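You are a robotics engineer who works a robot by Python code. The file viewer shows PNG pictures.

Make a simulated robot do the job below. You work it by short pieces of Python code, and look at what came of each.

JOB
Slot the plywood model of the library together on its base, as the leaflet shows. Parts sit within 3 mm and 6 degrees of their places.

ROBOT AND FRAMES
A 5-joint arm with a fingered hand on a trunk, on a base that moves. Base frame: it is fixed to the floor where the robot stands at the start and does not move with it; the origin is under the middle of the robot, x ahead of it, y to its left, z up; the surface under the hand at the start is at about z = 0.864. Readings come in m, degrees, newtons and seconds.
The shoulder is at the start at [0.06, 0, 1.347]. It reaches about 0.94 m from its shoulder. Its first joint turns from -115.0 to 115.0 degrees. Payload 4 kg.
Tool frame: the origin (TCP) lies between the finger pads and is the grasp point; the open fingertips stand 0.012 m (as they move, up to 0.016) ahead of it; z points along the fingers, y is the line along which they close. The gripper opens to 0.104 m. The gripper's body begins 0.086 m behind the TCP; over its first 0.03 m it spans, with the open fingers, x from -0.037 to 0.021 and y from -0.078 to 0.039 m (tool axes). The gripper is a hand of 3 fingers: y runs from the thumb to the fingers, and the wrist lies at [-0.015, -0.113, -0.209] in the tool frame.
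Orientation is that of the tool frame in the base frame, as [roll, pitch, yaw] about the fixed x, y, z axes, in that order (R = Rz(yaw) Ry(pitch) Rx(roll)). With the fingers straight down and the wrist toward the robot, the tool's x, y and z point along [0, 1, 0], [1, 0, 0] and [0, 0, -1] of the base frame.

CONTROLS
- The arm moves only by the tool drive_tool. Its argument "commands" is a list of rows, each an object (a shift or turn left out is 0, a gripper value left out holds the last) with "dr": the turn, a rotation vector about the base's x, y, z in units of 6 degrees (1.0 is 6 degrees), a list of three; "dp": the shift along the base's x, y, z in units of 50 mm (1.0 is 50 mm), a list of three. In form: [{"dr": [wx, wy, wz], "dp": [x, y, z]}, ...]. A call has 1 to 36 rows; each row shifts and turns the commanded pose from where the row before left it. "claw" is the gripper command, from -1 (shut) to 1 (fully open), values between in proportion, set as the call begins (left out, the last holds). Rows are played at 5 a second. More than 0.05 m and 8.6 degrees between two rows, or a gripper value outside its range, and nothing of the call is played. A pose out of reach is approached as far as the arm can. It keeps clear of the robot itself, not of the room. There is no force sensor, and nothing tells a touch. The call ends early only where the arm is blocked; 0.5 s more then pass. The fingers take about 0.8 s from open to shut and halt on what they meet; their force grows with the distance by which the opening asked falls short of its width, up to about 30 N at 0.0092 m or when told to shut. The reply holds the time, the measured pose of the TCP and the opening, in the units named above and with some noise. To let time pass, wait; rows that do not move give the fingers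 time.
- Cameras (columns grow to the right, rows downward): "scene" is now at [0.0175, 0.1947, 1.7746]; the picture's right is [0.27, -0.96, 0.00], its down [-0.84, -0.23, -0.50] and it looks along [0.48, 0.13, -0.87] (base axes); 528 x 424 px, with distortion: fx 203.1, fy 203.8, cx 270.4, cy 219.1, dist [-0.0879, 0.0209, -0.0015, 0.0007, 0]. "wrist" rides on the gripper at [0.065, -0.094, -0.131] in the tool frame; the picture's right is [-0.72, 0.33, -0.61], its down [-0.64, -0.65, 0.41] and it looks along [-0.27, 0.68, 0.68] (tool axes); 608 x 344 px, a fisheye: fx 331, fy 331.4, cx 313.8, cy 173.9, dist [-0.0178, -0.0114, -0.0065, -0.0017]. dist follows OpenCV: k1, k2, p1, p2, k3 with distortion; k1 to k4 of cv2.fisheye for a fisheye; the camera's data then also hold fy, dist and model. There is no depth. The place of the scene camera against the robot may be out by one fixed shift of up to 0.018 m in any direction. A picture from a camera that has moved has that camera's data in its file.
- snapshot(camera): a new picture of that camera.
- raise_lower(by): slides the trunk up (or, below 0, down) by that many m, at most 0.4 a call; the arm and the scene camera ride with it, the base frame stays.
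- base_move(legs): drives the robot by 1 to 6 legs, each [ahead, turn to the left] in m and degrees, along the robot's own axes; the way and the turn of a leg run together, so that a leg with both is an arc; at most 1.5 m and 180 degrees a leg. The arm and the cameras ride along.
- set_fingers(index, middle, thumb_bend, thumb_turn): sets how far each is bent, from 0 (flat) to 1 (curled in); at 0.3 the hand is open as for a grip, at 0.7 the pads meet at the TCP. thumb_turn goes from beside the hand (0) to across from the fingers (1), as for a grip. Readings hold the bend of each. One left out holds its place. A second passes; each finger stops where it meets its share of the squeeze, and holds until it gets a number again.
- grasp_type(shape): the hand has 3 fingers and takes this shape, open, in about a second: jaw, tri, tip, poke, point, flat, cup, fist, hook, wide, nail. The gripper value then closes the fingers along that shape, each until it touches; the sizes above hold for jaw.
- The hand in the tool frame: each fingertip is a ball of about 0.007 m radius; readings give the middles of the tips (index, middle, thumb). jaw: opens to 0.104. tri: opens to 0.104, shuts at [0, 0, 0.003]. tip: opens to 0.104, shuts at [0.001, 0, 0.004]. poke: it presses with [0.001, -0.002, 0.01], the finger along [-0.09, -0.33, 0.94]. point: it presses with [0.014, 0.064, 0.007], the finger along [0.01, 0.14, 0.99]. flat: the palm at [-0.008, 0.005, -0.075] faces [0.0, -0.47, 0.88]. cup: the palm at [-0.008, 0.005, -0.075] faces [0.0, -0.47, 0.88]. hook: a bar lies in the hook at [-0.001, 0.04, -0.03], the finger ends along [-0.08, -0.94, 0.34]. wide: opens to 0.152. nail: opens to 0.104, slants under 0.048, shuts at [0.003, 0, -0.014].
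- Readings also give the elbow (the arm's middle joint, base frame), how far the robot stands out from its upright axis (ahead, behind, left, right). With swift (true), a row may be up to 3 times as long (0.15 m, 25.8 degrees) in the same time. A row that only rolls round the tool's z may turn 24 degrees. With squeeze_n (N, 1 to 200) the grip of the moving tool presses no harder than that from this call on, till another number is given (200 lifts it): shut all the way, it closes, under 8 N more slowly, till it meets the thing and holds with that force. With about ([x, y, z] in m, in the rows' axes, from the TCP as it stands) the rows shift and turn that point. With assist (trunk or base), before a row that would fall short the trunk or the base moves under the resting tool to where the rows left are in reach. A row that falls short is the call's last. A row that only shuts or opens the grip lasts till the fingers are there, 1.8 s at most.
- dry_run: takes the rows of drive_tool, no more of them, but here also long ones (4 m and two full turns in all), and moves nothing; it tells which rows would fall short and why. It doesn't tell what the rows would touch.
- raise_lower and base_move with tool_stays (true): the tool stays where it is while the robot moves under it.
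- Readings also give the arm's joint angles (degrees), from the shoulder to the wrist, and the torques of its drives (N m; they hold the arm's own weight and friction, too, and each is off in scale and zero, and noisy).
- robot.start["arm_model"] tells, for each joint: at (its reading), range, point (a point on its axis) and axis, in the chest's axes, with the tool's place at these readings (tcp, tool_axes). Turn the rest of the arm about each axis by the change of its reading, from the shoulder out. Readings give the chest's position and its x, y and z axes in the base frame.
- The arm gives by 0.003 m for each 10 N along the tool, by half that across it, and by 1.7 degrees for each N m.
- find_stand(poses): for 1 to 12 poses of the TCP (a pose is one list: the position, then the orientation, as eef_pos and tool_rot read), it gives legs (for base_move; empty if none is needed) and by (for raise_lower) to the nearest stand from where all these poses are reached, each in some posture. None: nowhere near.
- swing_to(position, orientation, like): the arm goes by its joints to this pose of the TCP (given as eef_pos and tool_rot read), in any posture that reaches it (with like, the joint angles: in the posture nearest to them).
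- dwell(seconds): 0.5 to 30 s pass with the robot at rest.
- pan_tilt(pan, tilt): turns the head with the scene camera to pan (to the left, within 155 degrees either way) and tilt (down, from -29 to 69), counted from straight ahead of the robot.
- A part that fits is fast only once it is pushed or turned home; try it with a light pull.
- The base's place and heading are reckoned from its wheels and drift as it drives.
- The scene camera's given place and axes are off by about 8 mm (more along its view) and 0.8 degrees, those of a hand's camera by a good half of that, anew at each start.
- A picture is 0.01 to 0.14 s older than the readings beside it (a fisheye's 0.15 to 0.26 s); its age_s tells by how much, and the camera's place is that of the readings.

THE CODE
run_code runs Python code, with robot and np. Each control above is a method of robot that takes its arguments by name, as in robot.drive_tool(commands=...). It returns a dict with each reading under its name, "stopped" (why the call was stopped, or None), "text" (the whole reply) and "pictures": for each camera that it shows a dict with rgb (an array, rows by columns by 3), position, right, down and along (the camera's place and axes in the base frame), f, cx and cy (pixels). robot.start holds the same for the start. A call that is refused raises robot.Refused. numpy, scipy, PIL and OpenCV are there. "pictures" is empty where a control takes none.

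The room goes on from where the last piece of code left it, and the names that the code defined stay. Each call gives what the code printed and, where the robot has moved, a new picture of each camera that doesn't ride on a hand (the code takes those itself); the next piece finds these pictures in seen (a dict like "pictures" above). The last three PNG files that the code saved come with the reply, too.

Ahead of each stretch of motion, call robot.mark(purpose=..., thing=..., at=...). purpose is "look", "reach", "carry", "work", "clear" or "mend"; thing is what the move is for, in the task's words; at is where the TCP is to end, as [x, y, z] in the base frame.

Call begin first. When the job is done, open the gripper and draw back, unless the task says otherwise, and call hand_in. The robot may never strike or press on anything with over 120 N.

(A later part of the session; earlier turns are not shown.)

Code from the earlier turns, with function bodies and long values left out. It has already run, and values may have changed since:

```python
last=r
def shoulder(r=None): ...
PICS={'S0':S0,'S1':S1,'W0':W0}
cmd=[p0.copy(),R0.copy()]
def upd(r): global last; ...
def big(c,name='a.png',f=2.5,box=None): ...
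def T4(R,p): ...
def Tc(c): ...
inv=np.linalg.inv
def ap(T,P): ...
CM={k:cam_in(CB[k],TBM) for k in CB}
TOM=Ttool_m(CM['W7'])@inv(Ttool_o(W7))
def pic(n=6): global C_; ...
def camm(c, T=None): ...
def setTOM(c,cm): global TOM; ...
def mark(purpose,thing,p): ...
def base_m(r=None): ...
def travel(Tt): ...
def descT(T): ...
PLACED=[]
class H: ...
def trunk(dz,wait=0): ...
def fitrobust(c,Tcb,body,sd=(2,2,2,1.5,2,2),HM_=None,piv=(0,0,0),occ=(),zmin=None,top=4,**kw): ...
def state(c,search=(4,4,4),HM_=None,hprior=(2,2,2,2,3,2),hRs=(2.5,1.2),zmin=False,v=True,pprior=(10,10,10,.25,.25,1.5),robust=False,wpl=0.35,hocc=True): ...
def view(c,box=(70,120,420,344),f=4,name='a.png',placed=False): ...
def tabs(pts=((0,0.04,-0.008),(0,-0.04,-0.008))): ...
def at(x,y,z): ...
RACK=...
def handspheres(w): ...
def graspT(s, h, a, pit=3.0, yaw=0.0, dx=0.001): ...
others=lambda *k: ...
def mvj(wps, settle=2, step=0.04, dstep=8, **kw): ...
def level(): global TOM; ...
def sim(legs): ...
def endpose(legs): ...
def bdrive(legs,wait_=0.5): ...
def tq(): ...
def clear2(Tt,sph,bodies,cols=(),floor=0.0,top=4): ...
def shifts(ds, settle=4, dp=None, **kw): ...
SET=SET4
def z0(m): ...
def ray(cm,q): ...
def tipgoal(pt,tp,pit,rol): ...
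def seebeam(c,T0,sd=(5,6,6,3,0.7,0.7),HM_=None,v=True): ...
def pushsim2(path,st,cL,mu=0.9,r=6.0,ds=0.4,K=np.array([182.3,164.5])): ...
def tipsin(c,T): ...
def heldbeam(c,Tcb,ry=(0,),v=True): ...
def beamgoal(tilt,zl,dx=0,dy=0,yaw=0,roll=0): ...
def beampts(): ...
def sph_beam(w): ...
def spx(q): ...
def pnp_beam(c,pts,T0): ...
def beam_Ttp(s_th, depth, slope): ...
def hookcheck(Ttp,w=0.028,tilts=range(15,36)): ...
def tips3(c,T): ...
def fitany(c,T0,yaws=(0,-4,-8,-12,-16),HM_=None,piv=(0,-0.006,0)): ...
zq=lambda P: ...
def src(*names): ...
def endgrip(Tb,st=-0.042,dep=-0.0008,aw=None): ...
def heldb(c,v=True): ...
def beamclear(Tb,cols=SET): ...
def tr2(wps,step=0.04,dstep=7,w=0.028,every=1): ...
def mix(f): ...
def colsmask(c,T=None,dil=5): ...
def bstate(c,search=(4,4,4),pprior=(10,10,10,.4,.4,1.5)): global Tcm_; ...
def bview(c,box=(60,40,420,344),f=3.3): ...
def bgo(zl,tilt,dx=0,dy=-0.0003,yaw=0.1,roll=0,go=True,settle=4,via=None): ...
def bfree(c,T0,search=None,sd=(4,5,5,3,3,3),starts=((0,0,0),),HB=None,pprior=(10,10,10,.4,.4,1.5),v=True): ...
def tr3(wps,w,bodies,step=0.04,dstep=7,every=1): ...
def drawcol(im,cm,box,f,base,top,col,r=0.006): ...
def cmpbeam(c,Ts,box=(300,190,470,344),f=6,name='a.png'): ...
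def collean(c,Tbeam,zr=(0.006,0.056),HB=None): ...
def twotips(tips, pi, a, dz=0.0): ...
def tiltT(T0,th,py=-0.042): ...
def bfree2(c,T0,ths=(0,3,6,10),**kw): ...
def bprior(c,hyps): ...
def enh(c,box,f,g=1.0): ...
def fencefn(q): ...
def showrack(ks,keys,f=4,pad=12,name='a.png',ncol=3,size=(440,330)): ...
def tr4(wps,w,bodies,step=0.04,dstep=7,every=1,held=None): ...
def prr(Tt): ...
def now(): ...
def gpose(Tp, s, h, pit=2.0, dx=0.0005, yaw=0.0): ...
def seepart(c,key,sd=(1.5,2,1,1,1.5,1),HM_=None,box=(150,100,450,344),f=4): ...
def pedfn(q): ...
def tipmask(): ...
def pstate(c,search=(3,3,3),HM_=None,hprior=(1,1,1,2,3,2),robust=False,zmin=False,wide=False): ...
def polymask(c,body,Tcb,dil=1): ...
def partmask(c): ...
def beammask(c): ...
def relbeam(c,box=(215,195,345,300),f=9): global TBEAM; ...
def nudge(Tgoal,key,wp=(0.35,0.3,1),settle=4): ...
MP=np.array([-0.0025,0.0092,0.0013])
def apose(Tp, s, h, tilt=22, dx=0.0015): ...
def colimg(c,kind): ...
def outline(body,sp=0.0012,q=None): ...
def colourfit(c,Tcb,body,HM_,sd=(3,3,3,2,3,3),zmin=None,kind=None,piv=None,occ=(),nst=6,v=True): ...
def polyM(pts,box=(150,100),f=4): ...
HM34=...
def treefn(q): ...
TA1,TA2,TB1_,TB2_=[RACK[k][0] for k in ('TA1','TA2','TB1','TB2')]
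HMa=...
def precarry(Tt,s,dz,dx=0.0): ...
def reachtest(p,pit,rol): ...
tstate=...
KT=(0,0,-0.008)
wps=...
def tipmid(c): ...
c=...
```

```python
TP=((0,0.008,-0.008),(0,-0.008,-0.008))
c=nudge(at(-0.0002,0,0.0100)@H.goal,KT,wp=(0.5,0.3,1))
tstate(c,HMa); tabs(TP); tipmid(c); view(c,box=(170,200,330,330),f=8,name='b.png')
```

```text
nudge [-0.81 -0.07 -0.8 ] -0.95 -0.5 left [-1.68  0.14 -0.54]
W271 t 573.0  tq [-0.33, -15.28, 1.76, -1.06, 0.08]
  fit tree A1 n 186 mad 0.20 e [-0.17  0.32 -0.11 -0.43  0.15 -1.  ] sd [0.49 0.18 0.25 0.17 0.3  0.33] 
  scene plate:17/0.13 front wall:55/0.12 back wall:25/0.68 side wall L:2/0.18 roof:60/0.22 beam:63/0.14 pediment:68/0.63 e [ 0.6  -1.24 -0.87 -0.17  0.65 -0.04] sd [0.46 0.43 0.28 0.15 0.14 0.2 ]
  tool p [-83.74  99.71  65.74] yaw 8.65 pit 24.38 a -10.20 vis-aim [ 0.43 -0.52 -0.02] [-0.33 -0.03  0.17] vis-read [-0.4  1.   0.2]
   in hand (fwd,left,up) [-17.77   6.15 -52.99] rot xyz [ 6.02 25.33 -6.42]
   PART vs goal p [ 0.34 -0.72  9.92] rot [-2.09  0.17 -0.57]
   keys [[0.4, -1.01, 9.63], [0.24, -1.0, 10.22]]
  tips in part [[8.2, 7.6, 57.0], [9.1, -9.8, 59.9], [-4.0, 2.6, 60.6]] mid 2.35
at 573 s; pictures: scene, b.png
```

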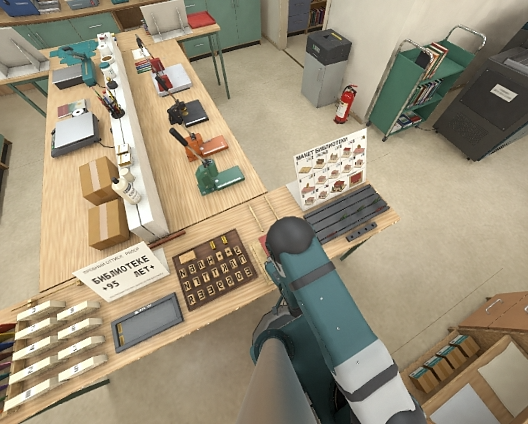

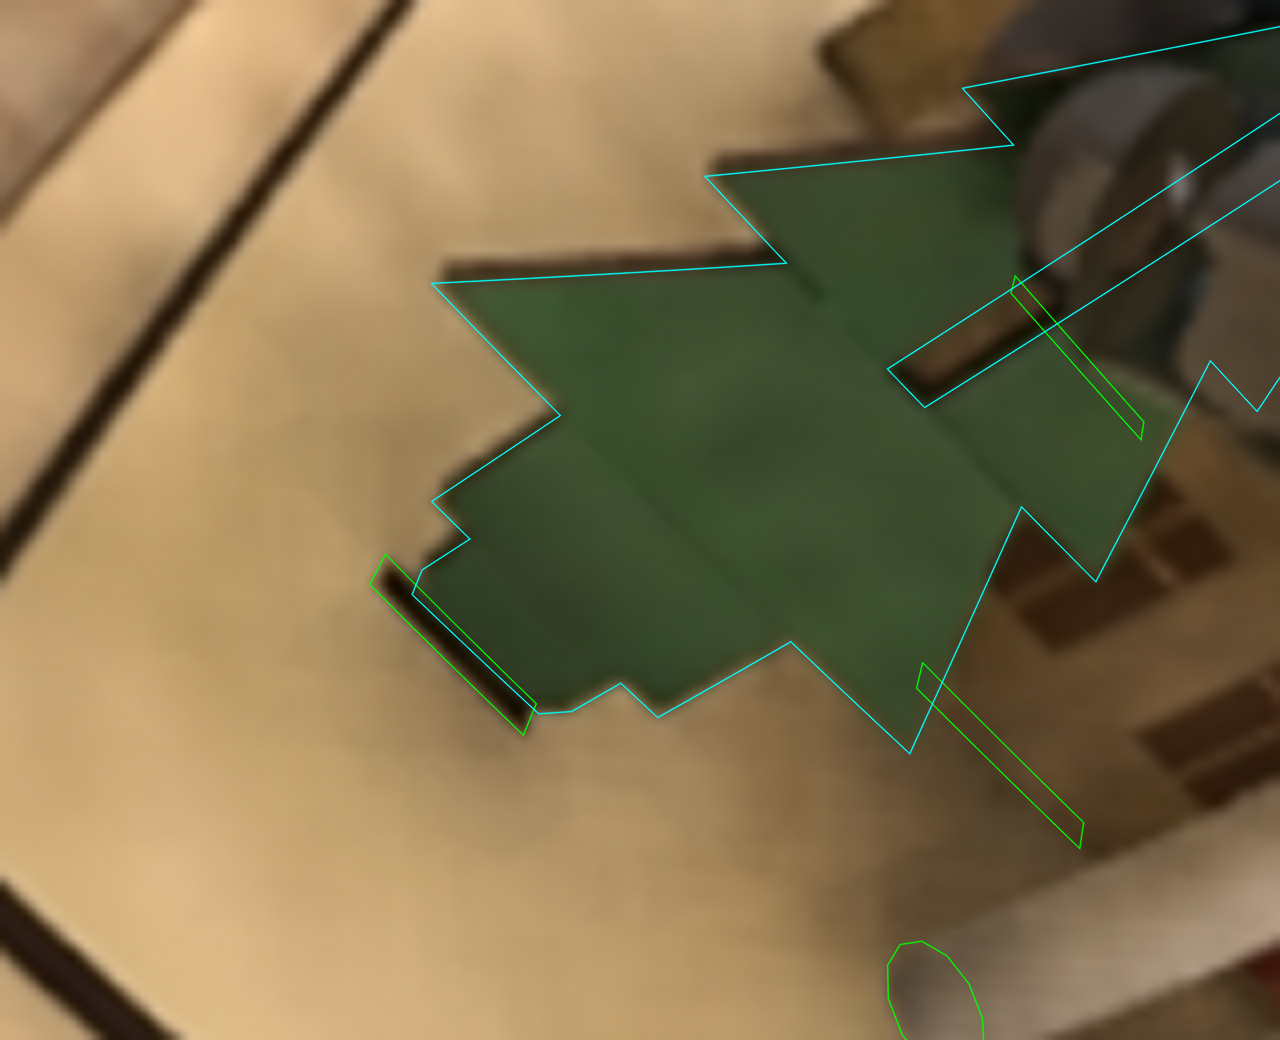

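```python
c=pic(); tstate(c,HMa); e=tabs(TP).mean(0)
c=shifts([(-0.15-e[0],-e[1]*0.9,-0.3)]); tstate(c,HMa); tabs(TP); tipmid(c); view(c,box=(170,200,330,330),f=8,name='b.png')
```

```text
fit tree A1 n 186 mad 0.19 e [-0.31  0.4  -0.13 -0.54 -0.09 -1.09] sd [0.48 0.18 0.24 0.17 0.3  0.33] 
  scene plate:17/0.13 front wall:55/0.13 back wall:25/0.74 side wall L:2/0.22 roof:59/0.21 beam:62/0.15 pediment:68/0.66 e [-0.75 -0.23 -0.66 -0.17  0.65 -0.02] sd [0.46 0.43 0.28 0.15 0.14 0.2 ]
  tool p [-83.76  99.72  65.76] yaw 8.67 pit 24.38 a -10.20  vis-read [-0.  0.  0.]
   in hand (fwd,left,up) [-17.75   6.13 -53.06] rot xyz [ 6.07 25.45 -6.4 ]
   PART vs goal p [ 0.37 -0.73  9.88] rot [-2.04  0.29 -0.53]
   keys [[0.4, -1.02, 9.6], [0.25, -1.01, 10.17]]
W273 t 574.1  tq [-0.34, -15.23, 1.87, -1.08, 0.08]
  fit tree A1 n 180 mad 0.21 e [-0.61  0.47  0.02 -0.55 -0.17 -1.03] sd [0.51 0.19 0.25 0.17 0.31 0.32] 
  scene plate:17/0.06 front wall:59/0.13 back wall:23/1.07 roof:56/0.22 beam:61/0.14 pediment:66/0.76 e [ 1.41 -1.54 -1.57 -0.26  0.66  0.  ] sd [0.46 0.44 0.31 0.16 0.16 0.2 ]
  tool p [-84.3  101.28  65.9 ] yaw 8.73 pit 24.44 a -10.02 vis-aim [-0.06  0.66  0.44] [ 0.17 -0.03  0.  ] vis-read [-2.2  0.2  0.1]
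   in hand (fwd,left,up) [-17.76   6.12 -53.03] rot xyz [ 6.06 25.37 -6.41]
   PART vs goal p [-0.15  1.01 10.05] rot [-1.88  0.18 -0.41]
   keys [[-0.12, 0.74, 9.79], [-0.24, 0.75, 10.31]]
  tips in part [[8.2, 7.7, 57.1], [9.0, -9.7, 60.0], [-4.0, 2.6, 60.7]] mid 2.27
at 574 s; pictures: scene, b.png
```

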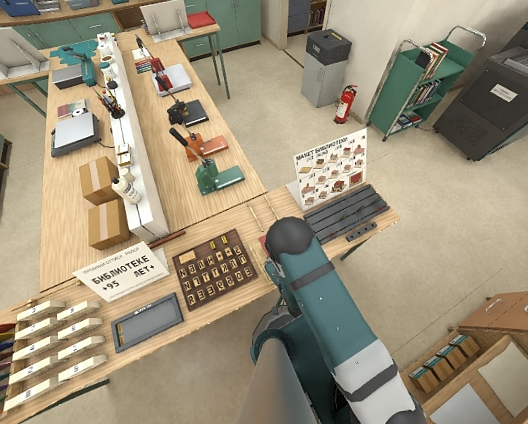

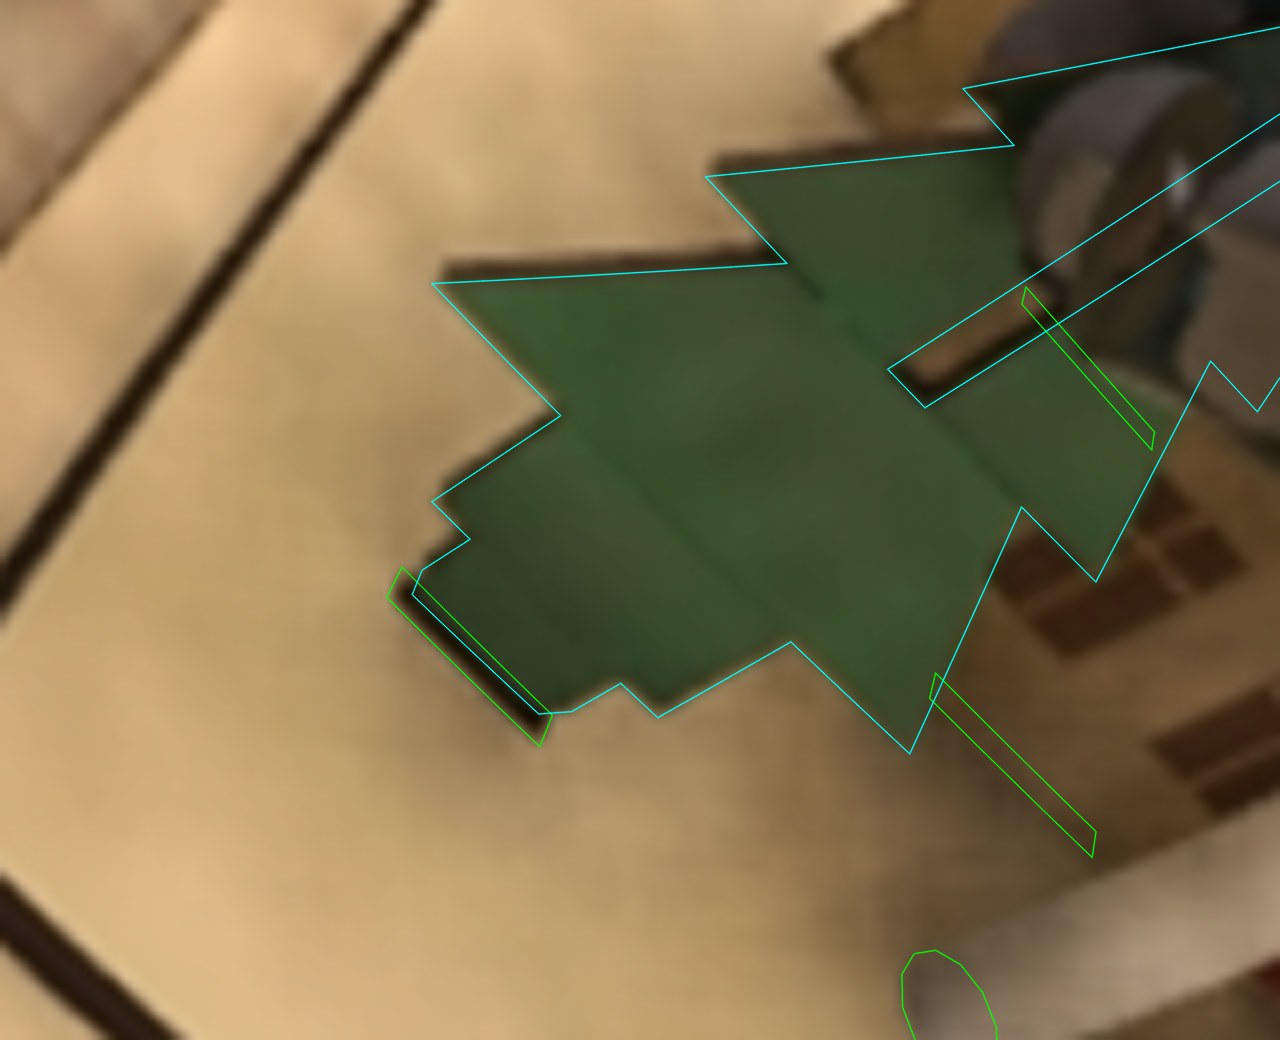

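```python
mark('carry','left tree A',now()[0]+[0,0,-0.0098]); t0=tq()
c=trunk(-4.5,0.5); print((tq()-t0).round(2)); tstate(c,HMa,zmin=True); tabs(TP); tipmid(c); view(c,box=(170,200,330,330),f=8,name='b.png')
```

```text
W274 t 575.3   trunk -4.5 read -2.7 dJ [ 0.   0.4 -0.4 -0.1  0. ] tq [-0.38, -14.93, 1.86, -1.03, 0.09]
[-0.04  0.3  -0.01  0.05  0.01]
  fit tree A1 n 169 mad 0.17 e [-0.38  0.32  0.04 -0.32  0.34 -0.93] sd [0.51 0.19 0.26 0.17 0.32 0.32] 
  scene plate:17/0.07 front wall:55/0.24 back wall:21/0.30 roof:53/0.21 beam:63/0.20 pediment:72/0.53 e [-0.25 -0.63 -1.02 -0.09  0.63 -0.13] sd [0.61 0.56 0.33 0.16 0.14 0.22]
  tool p [-82.76  99.97  61.16] yaw 9.01 pit 24.37 a -10.28 vis-aim [ 1.54 -1.31 -0.25] [-0.24  0.03  0.17] vis-read [ 2.3 -1.7 -0.7]
   in hand (fwd,left,up) [-17.87   5.77 -53.  ] rot xyz [ 5.77 25.58 -6.05]
   PART vs goal p [ 1.28 -0.88  5.34] rot [-2.49  0.41  0.03]
   keys [[1.22, -1.23, 5.0], [1.23, -1.22, 5.7]]
  tips in part [[8.1, 7.6, 57.1], [8.8, -9.8, 59.9], [-4.1, 2.6, 60.6]] mid 2.15
at 575 s; pictures: scene, b.png
```

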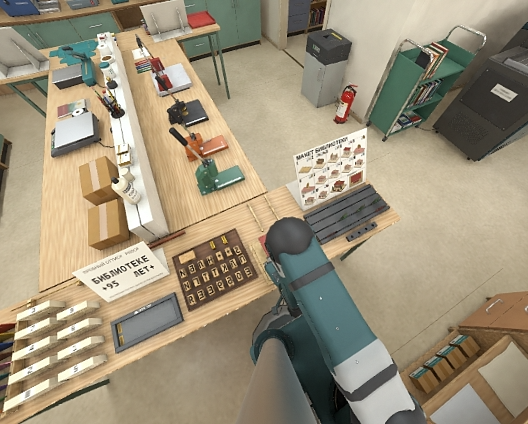

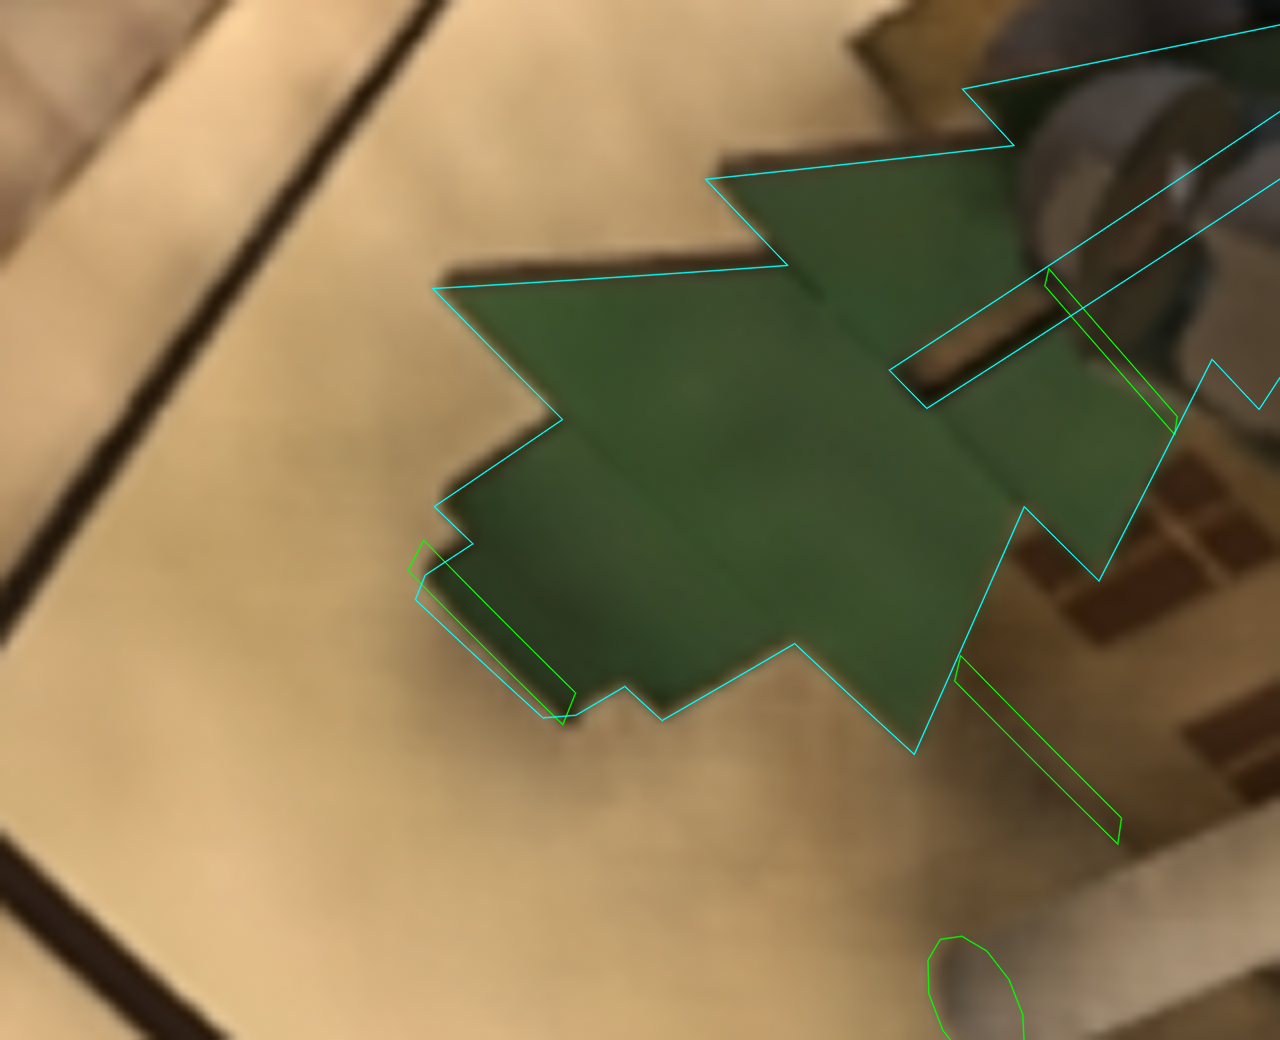

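```python
c=trunk(-5.7,0.5); print((tq()-t0).round(2)); tstate(c,HMa,zmin=True); tabs(TP); tipmid(c); view(c,box=(170,180,350,330),f=7,name='b.png')
```

```text
W275 t 576.5   trunk -5.7 read -8.1 dJ [ 0.  -0.2  0.1  0.1  0. ] tq [-0.28, -14.94, 1.9, -0.97, 0.1]
[0.06 0.29 0.03 0.11 0.02]
  fit tree A1 n 153 mad 0.22 e [-0.11  0.31 -0.04 -0.33  0.68 -0.81] sd [0.51 0.18 0.27 0.2  0.36 0.37] 
  scene plate:16/0.08 front wall:48/0.15 back wall:17/0.29 side wall R:1/1.33 roof:47/0.21 beam:67/0.20 pediment:62/0.63 e [ 0.43 -0.28 -0.79 -0.06  0.54  0.01] sd [0.56 0.54 0.32 0.16 0.16 0.24]
  tool p [-82.53 100.21  55.01] yaw 8.88 pit 24.29 a -10.29 vis-aim [ 0.23  0.24 -0.45] [-0.03  0.08 -0.13] vis-read [ 0.1  0.2 -1.9]
   in hand (fwd,left,up) [-17.85   5.31 -53.06] rot xyz [ 5.58 25.87 -5.94]
   PART vs goal p [ 1.5  -1.13 -0.78] rot [-2.73  0.78 -0.06]
   keys [[1.4, -1.52, -1.16], [1.39, -1.5, -0.39]]
  tips in part [[7.7, 7.9, 57.2], [8.4, -9.5, 59.9], [-4.5, 2.8, 60.6]] mid 1.78
at 576 s; pictures: scene, b.png
```

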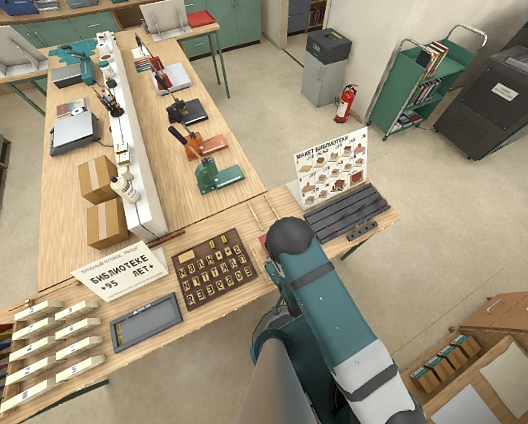

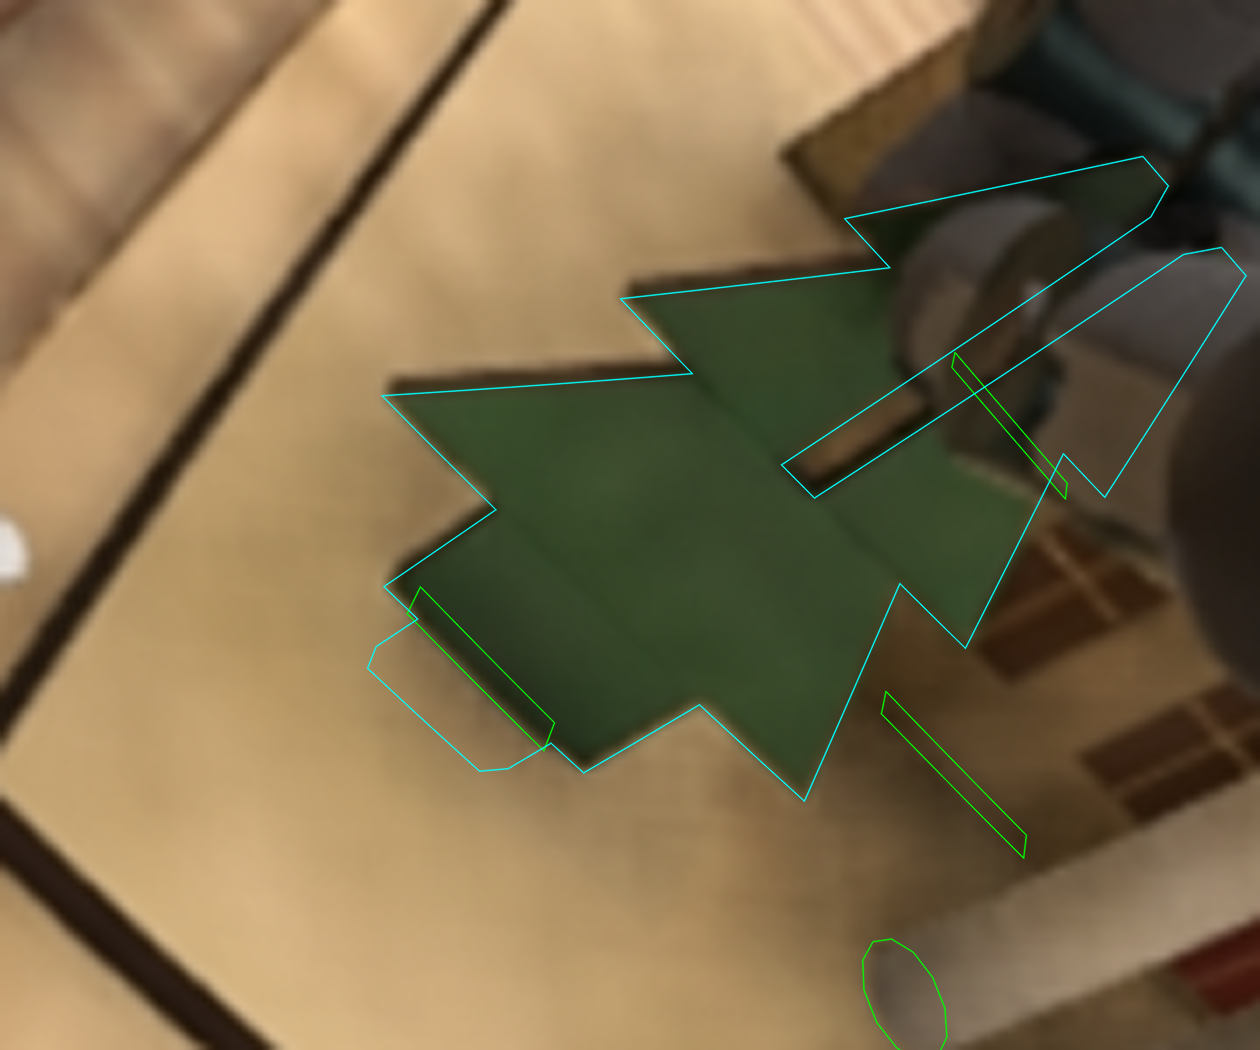

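```python
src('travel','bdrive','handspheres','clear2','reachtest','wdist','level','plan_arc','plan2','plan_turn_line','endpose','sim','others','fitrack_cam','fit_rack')
print(now(),base_m(),ap(TOM,shoulder()),last['trunk travel left (down, up)'],MP)
```

```text
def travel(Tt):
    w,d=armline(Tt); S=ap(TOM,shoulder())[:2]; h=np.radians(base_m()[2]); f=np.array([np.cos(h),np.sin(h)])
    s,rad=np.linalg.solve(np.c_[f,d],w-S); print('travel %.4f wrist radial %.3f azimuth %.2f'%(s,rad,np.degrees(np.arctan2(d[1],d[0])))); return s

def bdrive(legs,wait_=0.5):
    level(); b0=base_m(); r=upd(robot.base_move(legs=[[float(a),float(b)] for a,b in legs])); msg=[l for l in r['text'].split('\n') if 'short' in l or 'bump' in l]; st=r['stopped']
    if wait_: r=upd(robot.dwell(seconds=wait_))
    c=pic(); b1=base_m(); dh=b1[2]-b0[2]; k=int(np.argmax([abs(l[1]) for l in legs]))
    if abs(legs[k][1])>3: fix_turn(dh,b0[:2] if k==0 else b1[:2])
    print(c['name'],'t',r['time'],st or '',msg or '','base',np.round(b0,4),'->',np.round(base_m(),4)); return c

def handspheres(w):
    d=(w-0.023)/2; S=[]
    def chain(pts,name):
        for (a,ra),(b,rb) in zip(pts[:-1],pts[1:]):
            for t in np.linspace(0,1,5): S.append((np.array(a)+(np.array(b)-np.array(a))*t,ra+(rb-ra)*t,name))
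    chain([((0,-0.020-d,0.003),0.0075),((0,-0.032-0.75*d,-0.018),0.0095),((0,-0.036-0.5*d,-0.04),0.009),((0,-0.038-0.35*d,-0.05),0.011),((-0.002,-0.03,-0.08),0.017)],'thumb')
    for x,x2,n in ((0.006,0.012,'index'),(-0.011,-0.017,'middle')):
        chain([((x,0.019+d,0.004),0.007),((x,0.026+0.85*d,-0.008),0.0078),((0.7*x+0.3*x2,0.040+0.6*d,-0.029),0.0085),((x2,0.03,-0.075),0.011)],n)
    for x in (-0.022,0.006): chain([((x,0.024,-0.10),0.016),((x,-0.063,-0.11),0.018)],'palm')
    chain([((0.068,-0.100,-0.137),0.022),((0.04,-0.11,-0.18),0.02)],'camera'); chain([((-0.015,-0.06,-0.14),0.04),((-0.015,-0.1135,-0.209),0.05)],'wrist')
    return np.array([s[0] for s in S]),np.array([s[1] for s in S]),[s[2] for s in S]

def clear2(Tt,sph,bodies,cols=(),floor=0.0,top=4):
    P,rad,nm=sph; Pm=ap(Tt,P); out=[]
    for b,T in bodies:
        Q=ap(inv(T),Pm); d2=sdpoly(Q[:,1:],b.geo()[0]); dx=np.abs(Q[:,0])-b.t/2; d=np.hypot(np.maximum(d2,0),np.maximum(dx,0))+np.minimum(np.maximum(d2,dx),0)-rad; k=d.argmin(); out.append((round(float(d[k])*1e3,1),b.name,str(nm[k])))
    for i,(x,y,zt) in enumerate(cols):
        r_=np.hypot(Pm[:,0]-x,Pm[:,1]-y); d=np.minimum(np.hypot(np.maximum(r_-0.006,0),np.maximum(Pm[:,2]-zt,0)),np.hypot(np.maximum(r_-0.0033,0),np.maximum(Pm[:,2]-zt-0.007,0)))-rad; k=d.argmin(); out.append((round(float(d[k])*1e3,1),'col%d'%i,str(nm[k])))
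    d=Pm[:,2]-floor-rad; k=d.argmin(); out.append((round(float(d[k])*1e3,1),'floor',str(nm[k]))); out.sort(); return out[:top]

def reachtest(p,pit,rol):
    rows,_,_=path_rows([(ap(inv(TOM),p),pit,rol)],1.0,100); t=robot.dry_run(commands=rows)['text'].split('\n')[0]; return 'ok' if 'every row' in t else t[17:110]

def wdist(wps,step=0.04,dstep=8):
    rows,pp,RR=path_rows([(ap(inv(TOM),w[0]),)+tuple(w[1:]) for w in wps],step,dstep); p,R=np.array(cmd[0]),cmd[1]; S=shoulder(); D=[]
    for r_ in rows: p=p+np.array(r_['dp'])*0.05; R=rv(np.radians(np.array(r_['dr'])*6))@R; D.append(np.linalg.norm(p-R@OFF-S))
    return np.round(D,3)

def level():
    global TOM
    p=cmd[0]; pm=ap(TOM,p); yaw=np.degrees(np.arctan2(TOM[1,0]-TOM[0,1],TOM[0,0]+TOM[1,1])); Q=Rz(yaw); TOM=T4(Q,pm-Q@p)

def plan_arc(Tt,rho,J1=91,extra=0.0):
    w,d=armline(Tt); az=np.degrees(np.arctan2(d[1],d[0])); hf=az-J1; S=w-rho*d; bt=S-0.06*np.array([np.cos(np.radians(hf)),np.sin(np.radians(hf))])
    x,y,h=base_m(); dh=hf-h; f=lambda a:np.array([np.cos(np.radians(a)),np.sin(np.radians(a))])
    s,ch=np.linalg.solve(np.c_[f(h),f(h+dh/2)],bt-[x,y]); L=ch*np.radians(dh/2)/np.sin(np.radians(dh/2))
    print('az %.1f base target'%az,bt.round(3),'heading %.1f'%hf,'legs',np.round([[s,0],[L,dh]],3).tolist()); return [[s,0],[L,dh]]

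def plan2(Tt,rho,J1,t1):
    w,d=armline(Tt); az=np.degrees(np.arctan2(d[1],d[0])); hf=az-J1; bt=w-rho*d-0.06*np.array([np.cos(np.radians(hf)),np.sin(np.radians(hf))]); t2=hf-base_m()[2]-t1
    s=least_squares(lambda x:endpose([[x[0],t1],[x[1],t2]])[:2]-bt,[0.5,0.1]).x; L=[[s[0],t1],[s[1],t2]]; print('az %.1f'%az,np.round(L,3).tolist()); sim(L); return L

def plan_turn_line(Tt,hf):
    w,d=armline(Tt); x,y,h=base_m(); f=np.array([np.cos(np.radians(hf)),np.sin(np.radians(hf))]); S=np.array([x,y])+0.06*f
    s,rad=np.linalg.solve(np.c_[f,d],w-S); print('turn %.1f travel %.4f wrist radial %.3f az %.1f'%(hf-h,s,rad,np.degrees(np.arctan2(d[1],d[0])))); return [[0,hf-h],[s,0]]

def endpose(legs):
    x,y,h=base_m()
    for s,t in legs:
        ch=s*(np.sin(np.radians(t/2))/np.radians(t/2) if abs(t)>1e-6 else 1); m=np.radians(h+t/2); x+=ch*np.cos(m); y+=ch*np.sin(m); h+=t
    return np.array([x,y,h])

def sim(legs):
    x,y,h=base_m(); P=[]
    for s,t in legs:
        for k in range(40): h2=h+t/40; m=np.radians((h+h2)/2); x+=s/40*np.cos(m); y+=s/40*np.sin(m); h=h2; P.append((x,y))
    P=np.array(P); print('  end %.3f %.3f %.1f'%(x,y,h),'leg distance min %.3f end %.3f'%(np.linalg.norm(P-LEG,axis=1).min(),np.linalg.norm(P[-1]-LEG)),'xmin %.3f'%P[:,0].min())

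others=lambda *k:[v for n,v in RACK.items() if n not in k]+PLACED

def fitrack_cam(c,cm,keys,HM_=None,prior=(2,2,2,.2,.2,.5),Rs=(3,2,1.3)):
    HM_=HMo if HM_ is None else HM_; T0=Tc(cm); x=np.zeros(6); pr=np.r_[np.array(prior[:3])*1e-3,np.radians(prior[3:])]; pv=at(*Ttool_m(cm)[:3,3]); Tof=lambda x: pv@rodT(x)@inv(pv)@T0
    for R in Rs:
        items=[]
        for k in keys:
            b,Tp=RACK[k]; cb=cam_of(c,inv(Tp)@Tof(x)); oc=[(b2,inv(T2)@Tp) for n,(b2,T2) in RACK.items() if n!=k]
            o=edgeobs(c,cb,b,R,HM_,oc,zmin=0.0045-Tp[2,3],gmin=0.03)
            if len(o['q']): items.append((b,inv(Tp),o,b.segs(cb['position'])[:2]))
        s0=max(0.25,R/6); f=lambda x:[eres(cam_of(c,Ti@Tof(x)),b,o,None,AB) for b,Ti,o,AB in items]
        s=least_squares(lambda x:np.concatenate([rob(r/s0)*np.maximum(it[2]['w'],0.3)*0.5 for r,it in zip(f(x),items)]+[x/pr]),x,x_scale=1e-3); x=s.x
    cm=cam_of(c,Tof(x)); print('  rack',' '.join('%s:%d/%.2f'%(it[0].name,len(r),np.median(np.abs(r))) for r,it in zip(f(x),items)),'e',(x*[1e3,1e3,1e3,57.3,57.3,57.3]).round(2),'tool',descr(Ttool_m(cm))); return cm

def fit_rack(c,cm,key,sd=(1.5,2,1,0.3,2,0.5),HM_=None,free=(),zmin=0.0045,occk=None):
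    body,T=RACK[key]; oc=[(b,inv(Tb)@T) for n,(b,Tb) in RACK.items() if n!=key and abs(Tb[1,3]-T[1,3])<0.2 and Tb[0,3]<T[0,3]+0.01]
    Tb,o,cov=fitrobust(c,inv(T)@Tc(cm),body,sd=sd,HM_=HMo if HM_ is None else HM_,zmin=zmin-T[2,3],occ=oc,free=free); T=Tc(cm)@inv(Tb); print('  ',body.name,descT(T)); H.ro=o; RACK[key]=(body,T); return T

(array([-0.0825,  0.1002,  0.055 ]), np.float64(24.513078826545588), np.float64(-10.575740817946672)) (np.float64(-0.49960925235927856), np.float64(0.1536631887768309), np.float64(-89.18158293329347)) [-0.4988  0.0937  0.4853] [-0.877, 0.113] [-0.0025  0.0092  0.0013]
at 576 s; pictures: none, as the robot has not moved
```

```python
level(); Tt=TOM@T4(cmd[1],cmd[0])
for w in (0.014,0.018,0.022):
    print(w,[clear2(at(0,0,dz)@Tt,handspheres(w),PLACED,SET,top=1) for dz in (0,0.01,0.02,0.03,0.05)])
print({k:descT(v[1]) for k,v in RACK.items()})
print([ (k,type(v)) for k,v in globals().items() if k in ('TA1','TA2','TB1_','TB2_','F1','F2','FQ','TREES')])
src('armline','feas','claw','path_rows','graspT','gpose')
```

```text
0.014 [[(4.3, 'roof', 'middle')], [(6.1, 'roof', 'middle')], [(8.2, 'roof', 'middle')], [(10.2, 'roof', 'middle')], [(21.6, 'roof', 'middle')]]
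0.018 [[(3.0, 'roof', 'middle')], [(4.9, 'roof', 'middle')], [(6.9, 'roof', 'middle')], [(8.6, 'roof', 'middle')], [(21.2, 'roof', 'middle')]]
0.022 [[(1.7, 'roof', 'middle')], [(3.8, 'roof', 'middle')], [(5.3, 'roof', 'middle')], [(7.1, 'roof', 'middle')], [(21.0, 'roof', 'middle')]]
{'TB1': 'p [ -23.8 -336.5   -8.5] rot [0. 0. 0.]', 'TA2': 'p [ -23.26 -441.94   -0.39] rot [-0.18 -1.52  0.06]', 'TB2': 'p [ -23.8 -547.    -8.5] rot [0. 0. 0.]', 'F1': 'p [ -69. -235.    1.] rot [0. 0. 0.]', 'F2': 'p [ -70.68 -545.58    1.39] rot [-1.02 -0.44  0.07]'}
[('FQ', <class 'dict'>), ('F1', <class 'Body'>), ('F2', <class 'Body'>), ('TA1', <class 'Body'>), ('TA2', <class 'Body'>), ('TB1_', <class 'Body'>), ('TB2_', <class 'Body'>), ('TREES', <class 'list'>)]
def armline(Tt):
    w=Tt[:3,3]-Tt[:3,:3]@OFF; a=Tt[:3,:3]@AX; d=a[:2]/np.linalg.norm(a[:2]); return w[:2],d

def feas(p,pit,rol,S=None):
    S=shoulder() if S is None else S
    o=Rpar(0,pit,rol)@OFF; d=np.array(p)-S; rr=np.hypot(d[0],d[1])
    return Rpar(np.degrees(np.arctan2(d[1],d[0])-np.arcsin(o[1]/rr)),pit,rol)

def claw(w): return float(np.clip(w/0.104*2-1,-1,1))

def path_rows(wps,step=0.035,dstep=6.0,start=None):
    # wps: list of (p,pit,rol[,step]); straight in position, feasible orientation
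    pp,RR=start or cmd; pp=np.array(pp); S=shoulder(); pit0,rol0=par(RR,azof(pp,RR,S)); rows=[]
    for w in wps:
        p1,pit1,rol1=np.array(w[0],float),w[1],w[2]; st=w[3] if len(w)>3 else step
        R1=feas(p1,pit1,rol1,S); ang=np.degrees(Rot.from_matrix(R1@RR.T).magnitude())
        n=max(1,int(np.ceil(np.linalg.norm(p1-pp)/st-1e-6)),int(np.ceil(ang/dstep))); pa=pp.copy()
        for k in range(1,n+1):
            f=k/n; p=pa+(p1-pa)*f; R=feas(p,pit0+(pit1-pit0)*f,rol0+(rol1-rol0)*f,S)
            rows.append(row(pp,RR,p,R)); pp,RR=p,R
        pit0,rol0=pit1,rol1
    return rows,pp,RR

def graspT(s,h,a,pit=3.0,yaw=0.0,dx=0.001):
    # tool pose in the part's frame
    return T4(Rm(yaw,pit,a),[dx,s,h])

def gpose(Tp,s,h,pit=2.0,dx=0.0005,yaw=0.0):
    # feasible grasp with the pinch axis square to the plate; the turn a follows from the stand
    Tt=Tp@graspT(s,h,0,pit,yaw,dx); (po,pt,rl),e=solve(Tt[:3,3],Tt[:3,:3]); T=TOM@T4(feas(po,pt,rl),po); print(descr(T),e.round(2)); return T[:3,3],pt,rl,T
at 576 s; pictures: none, as the robot has not moved
```

```python
mark('clear','left tree A',now()[0]+[0,0,0.09])
r=upd(robot.set_fingers(index=0.61,middle=0.618,thumb_bend=0.67)); c=pic(); print(r['time'],r['bend'],r['fingertips'],(tq()-t0).round(2))
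tstate(c,HMa|HM34,zmin=True); tipmid(c); view(c,box=(170,150,380,330),f=6,name='b.png')
```

```text
577.7 [0.6, 0.61, 0.67, 1.0] [[0.0061, 0.0192, 0.0042], [-0.0115, 0.0195, 0.0043], [-0.0022, -0.0107, 0.003]] [-0.03  0.04  0.08 -0.01  0.  ]
  fit tree A1 n 121 mad 0.25 e [-0.41  0.26  0.26  0.43  1.13 -0.46] sd [0.64 0.24 0.39 0.26 0.44 0.49] 
  scene plate:15/0.12 front wall:18/0.27 back wall:1/0.14 side wall R:1/0.79 roof:41/0.19 beam:44/0.27 pediment:45/0.15 e [ 0.27  0.15 -0.46  0.29  0.3  -0.3 ] sd [0.39 0.53 0.32 0.17 0.18 0.23]
  tool p [-80.54  97.    53.43] yaw 9.32 pit 23.99 a -10.63  vis-read [ 1.9 -3.3 -1.5]
   in hand (fwd,left,up) [-18.12   5.1  -53.35] rot xyz [ 8.07 24.58 -5.88]
   PART vs goal p [ 3.17 -4.93 -2.7 ] rot [-0.64 -0.09  0.93]
  tips in part [[13.0, 11.4, 59.2], [14.5, -5.9, 62.1], [-14.0, -0.5, 49.5]] mid -0.11
at 578 s; pictures: scene, b.png
```

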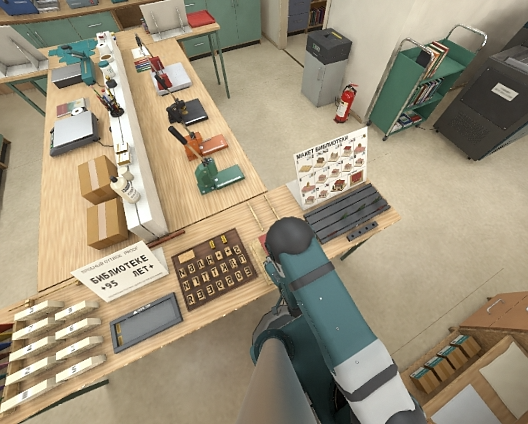

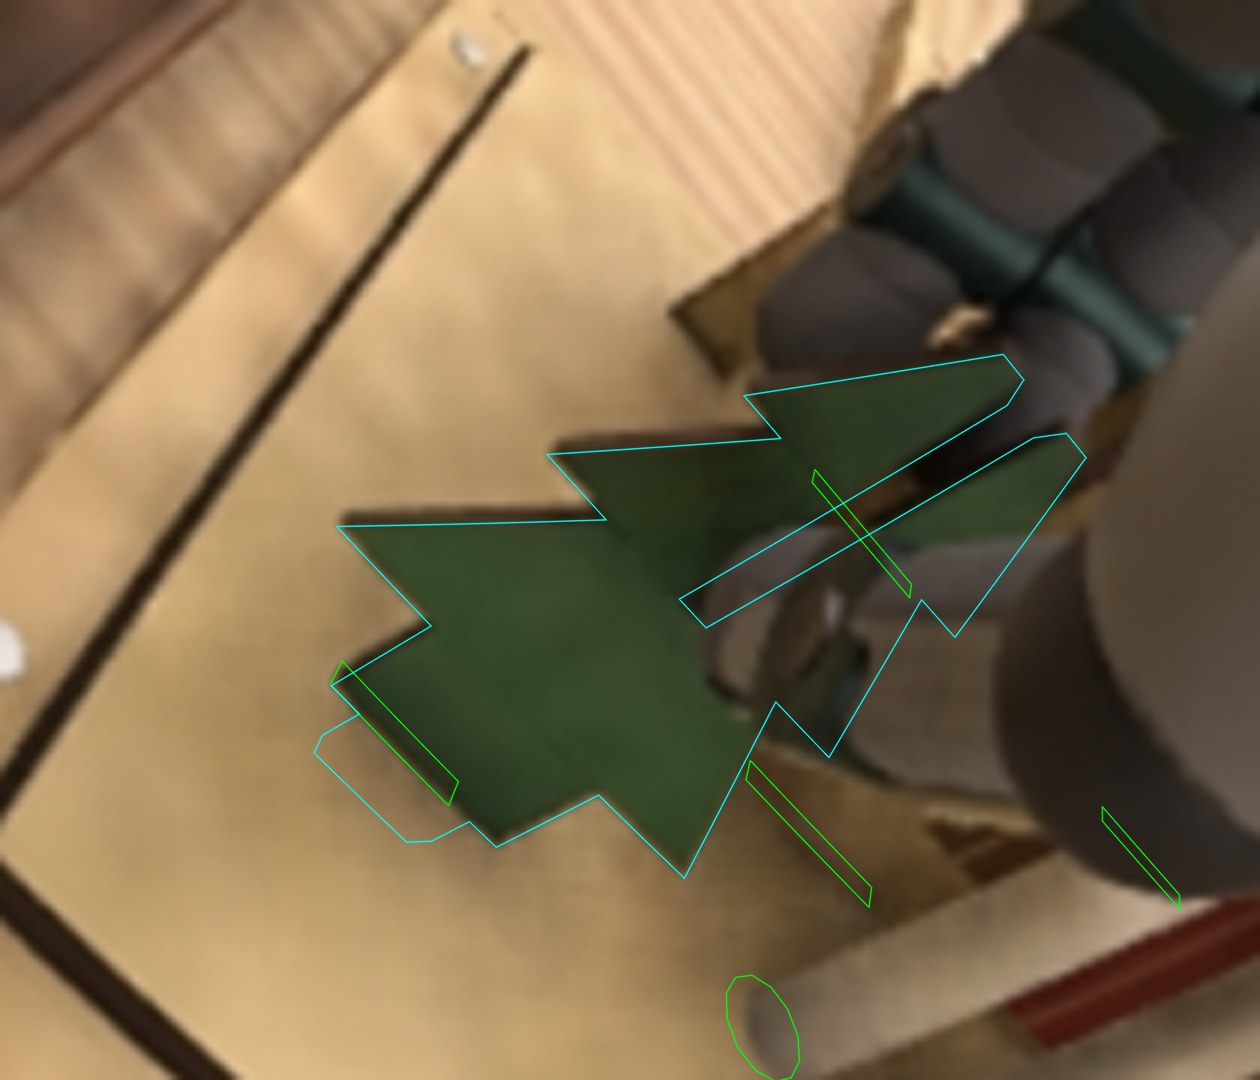

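```python
setTOM(PICS['W275'],CM['W275']); level(); PLACED.append((TA1,H.goal.copy())); TA1goal=H.goal.copy(); H.body=None
c=trunk(92,0.5); cm=state(c,search=(3,3,3),HM_=HMa|HM34|colsmask(c),pprior=(10,10,10,.4,.4,1.5)); view(c,box=(100,150,400,344),f=4.5,name='b.png',placed=True)
```

```text
W277 t 579.9   trunk 92 read 92.2 dJ [ 0.  -0.2  0.2 -0.1  0. ] tq [-0.4, -15.48, 1.97, -1.04, 0.08]
  scene plate:16/0.04 front wall:103/0.15 back wall:28/0.93 side wall L:72/0.60 roof:145/0.20 beam:31/0.26 pediment:27/0.54 tree A1:173/0.25 e [-0.13 -0.22 -0.18 -0.13  0.33  0.25] sd [0.36 0.25 0.3  0.12 0.13 0.11]
  tool p [-84.   101.57 147.32] yaw 8.65 pit 24.15 a -10.15 vis-aim [-1.52  1.28  0.44] [ 0.16 -0.39 -0.18] vis-read [-2.3  1.3  1.9]
at 580 s; pictures: scene, b.png
```

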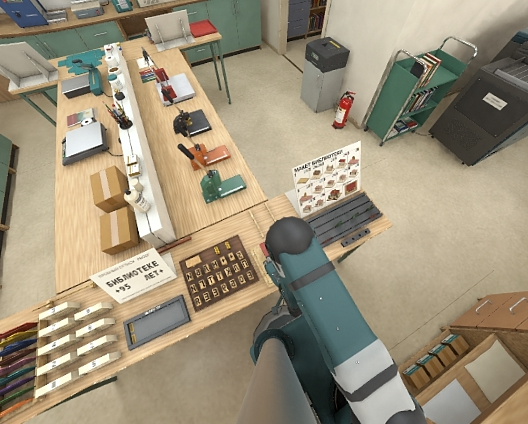

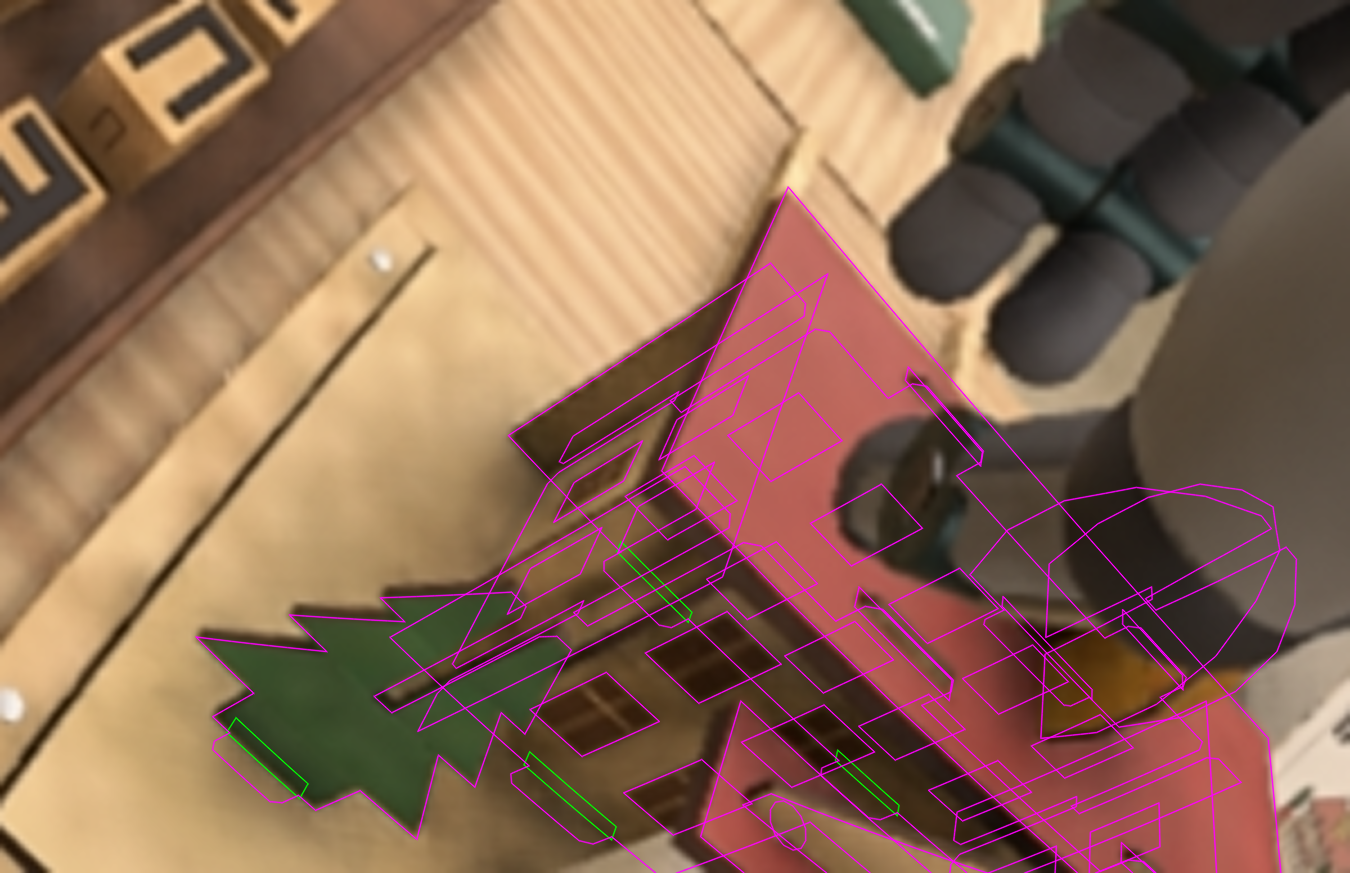

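```python
def fitplaced(c,i,HM_,sd=(1,1,1,2,2,2),zmin=0.001,store=True):
    b,Tp=PLACED[i]; T=Tc(CM[c['name']]); oc=[(b2,inv(T2)@Tp) for j,(b2,T2) in enumerate(PLACED) if j!=i%len(PLACED)]
    Tb,o,cov=fitrobust(c,inv(Tp)@T,b,sd=sd,HM_=HM_,zmin=zmin-Tp[2,3],occ=oc); Tn=T@inv(Tb); print('  ',b.name,descT(Tn))
    if store: PLACED[i]=(b,Tn)
    return Tn
fitplaced(c,-1,HMa|HM34,store=False)
level(); Tp=RACK['TA2'][1]
Tt=Tp@graspT(0,0.056,0,22,0,-0.007); s=travel(Tt)
Tnow=TOM@T4(cmd[1],cmd[0]); h=np.radians(base_m()[2])
print(min((clear2(at(k*np.cos(h),k*np.sin(h),0)@Tnow,handspheres(0.034),others(),SET,top=1)[0],round(k,2)) for k in np.arange(0,s,0.01)))
print(base_m(),endpose([[s,0]])); sim([[s,0]])
```

```text
fit tree A1 n 173 mad 0.17 e [-0.13  0.07  0.23 -0.05 -0.13 -0.01] sd [0.4  0.25 0.59 0.23 0.32 0.28] 
   tree A1 p [-78.31  98.27   0.48] rot [-0.02 -0.21  0.51]
travel 0.5540 wrist radial 0.272 azimuth -0.05
((37.2, 'dome B', 'index'), np.float64(0.11))
(np.float64(-0.49699663421460216), np.float64(0.15766261270101692), np.float64(-89.435495921604)) [ -0.4915  -0.3964 -89.4355]
  end -0.492 -0.396 -89.4 leg distance min 0.408 end 0.408 xmin -0.497
at 580 s; pictures: none, as the robot has not moved
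```

```python
mark('reach','right tree A',Tt[:3,3]); c=bdrive([[s,0]])
cm=camm(c); CM[c['name']]=cm; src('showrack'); big(c,'a.png',2)
```

```text
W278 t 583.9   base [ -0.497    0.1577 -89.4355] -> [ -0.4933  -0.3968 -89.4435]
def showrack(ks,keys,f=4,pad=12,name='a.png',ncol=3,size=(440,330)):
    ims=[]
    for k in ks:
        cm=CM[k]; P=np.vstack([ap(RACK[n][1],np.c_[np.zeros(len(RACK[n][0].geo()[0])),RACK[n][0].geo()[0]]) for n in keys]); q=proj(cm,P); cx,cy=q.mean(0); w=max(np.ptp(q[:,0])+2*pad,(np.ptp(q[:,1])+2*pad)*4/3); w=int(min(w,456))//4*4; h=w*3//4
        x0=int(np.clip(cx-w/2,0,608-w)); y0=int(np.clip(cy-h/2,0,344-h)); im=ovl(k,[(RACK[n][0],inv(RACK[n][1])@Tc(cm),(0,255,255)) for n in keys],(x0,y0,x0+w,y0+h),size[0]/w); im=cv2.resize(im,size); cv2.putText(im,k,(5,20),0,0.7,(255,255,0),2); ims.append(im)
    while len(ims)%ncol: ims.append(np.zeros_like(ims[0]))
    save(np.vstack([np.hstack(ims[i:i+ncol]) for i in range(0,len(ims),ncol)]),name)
at 584 s; pictures: scene, a.png
```

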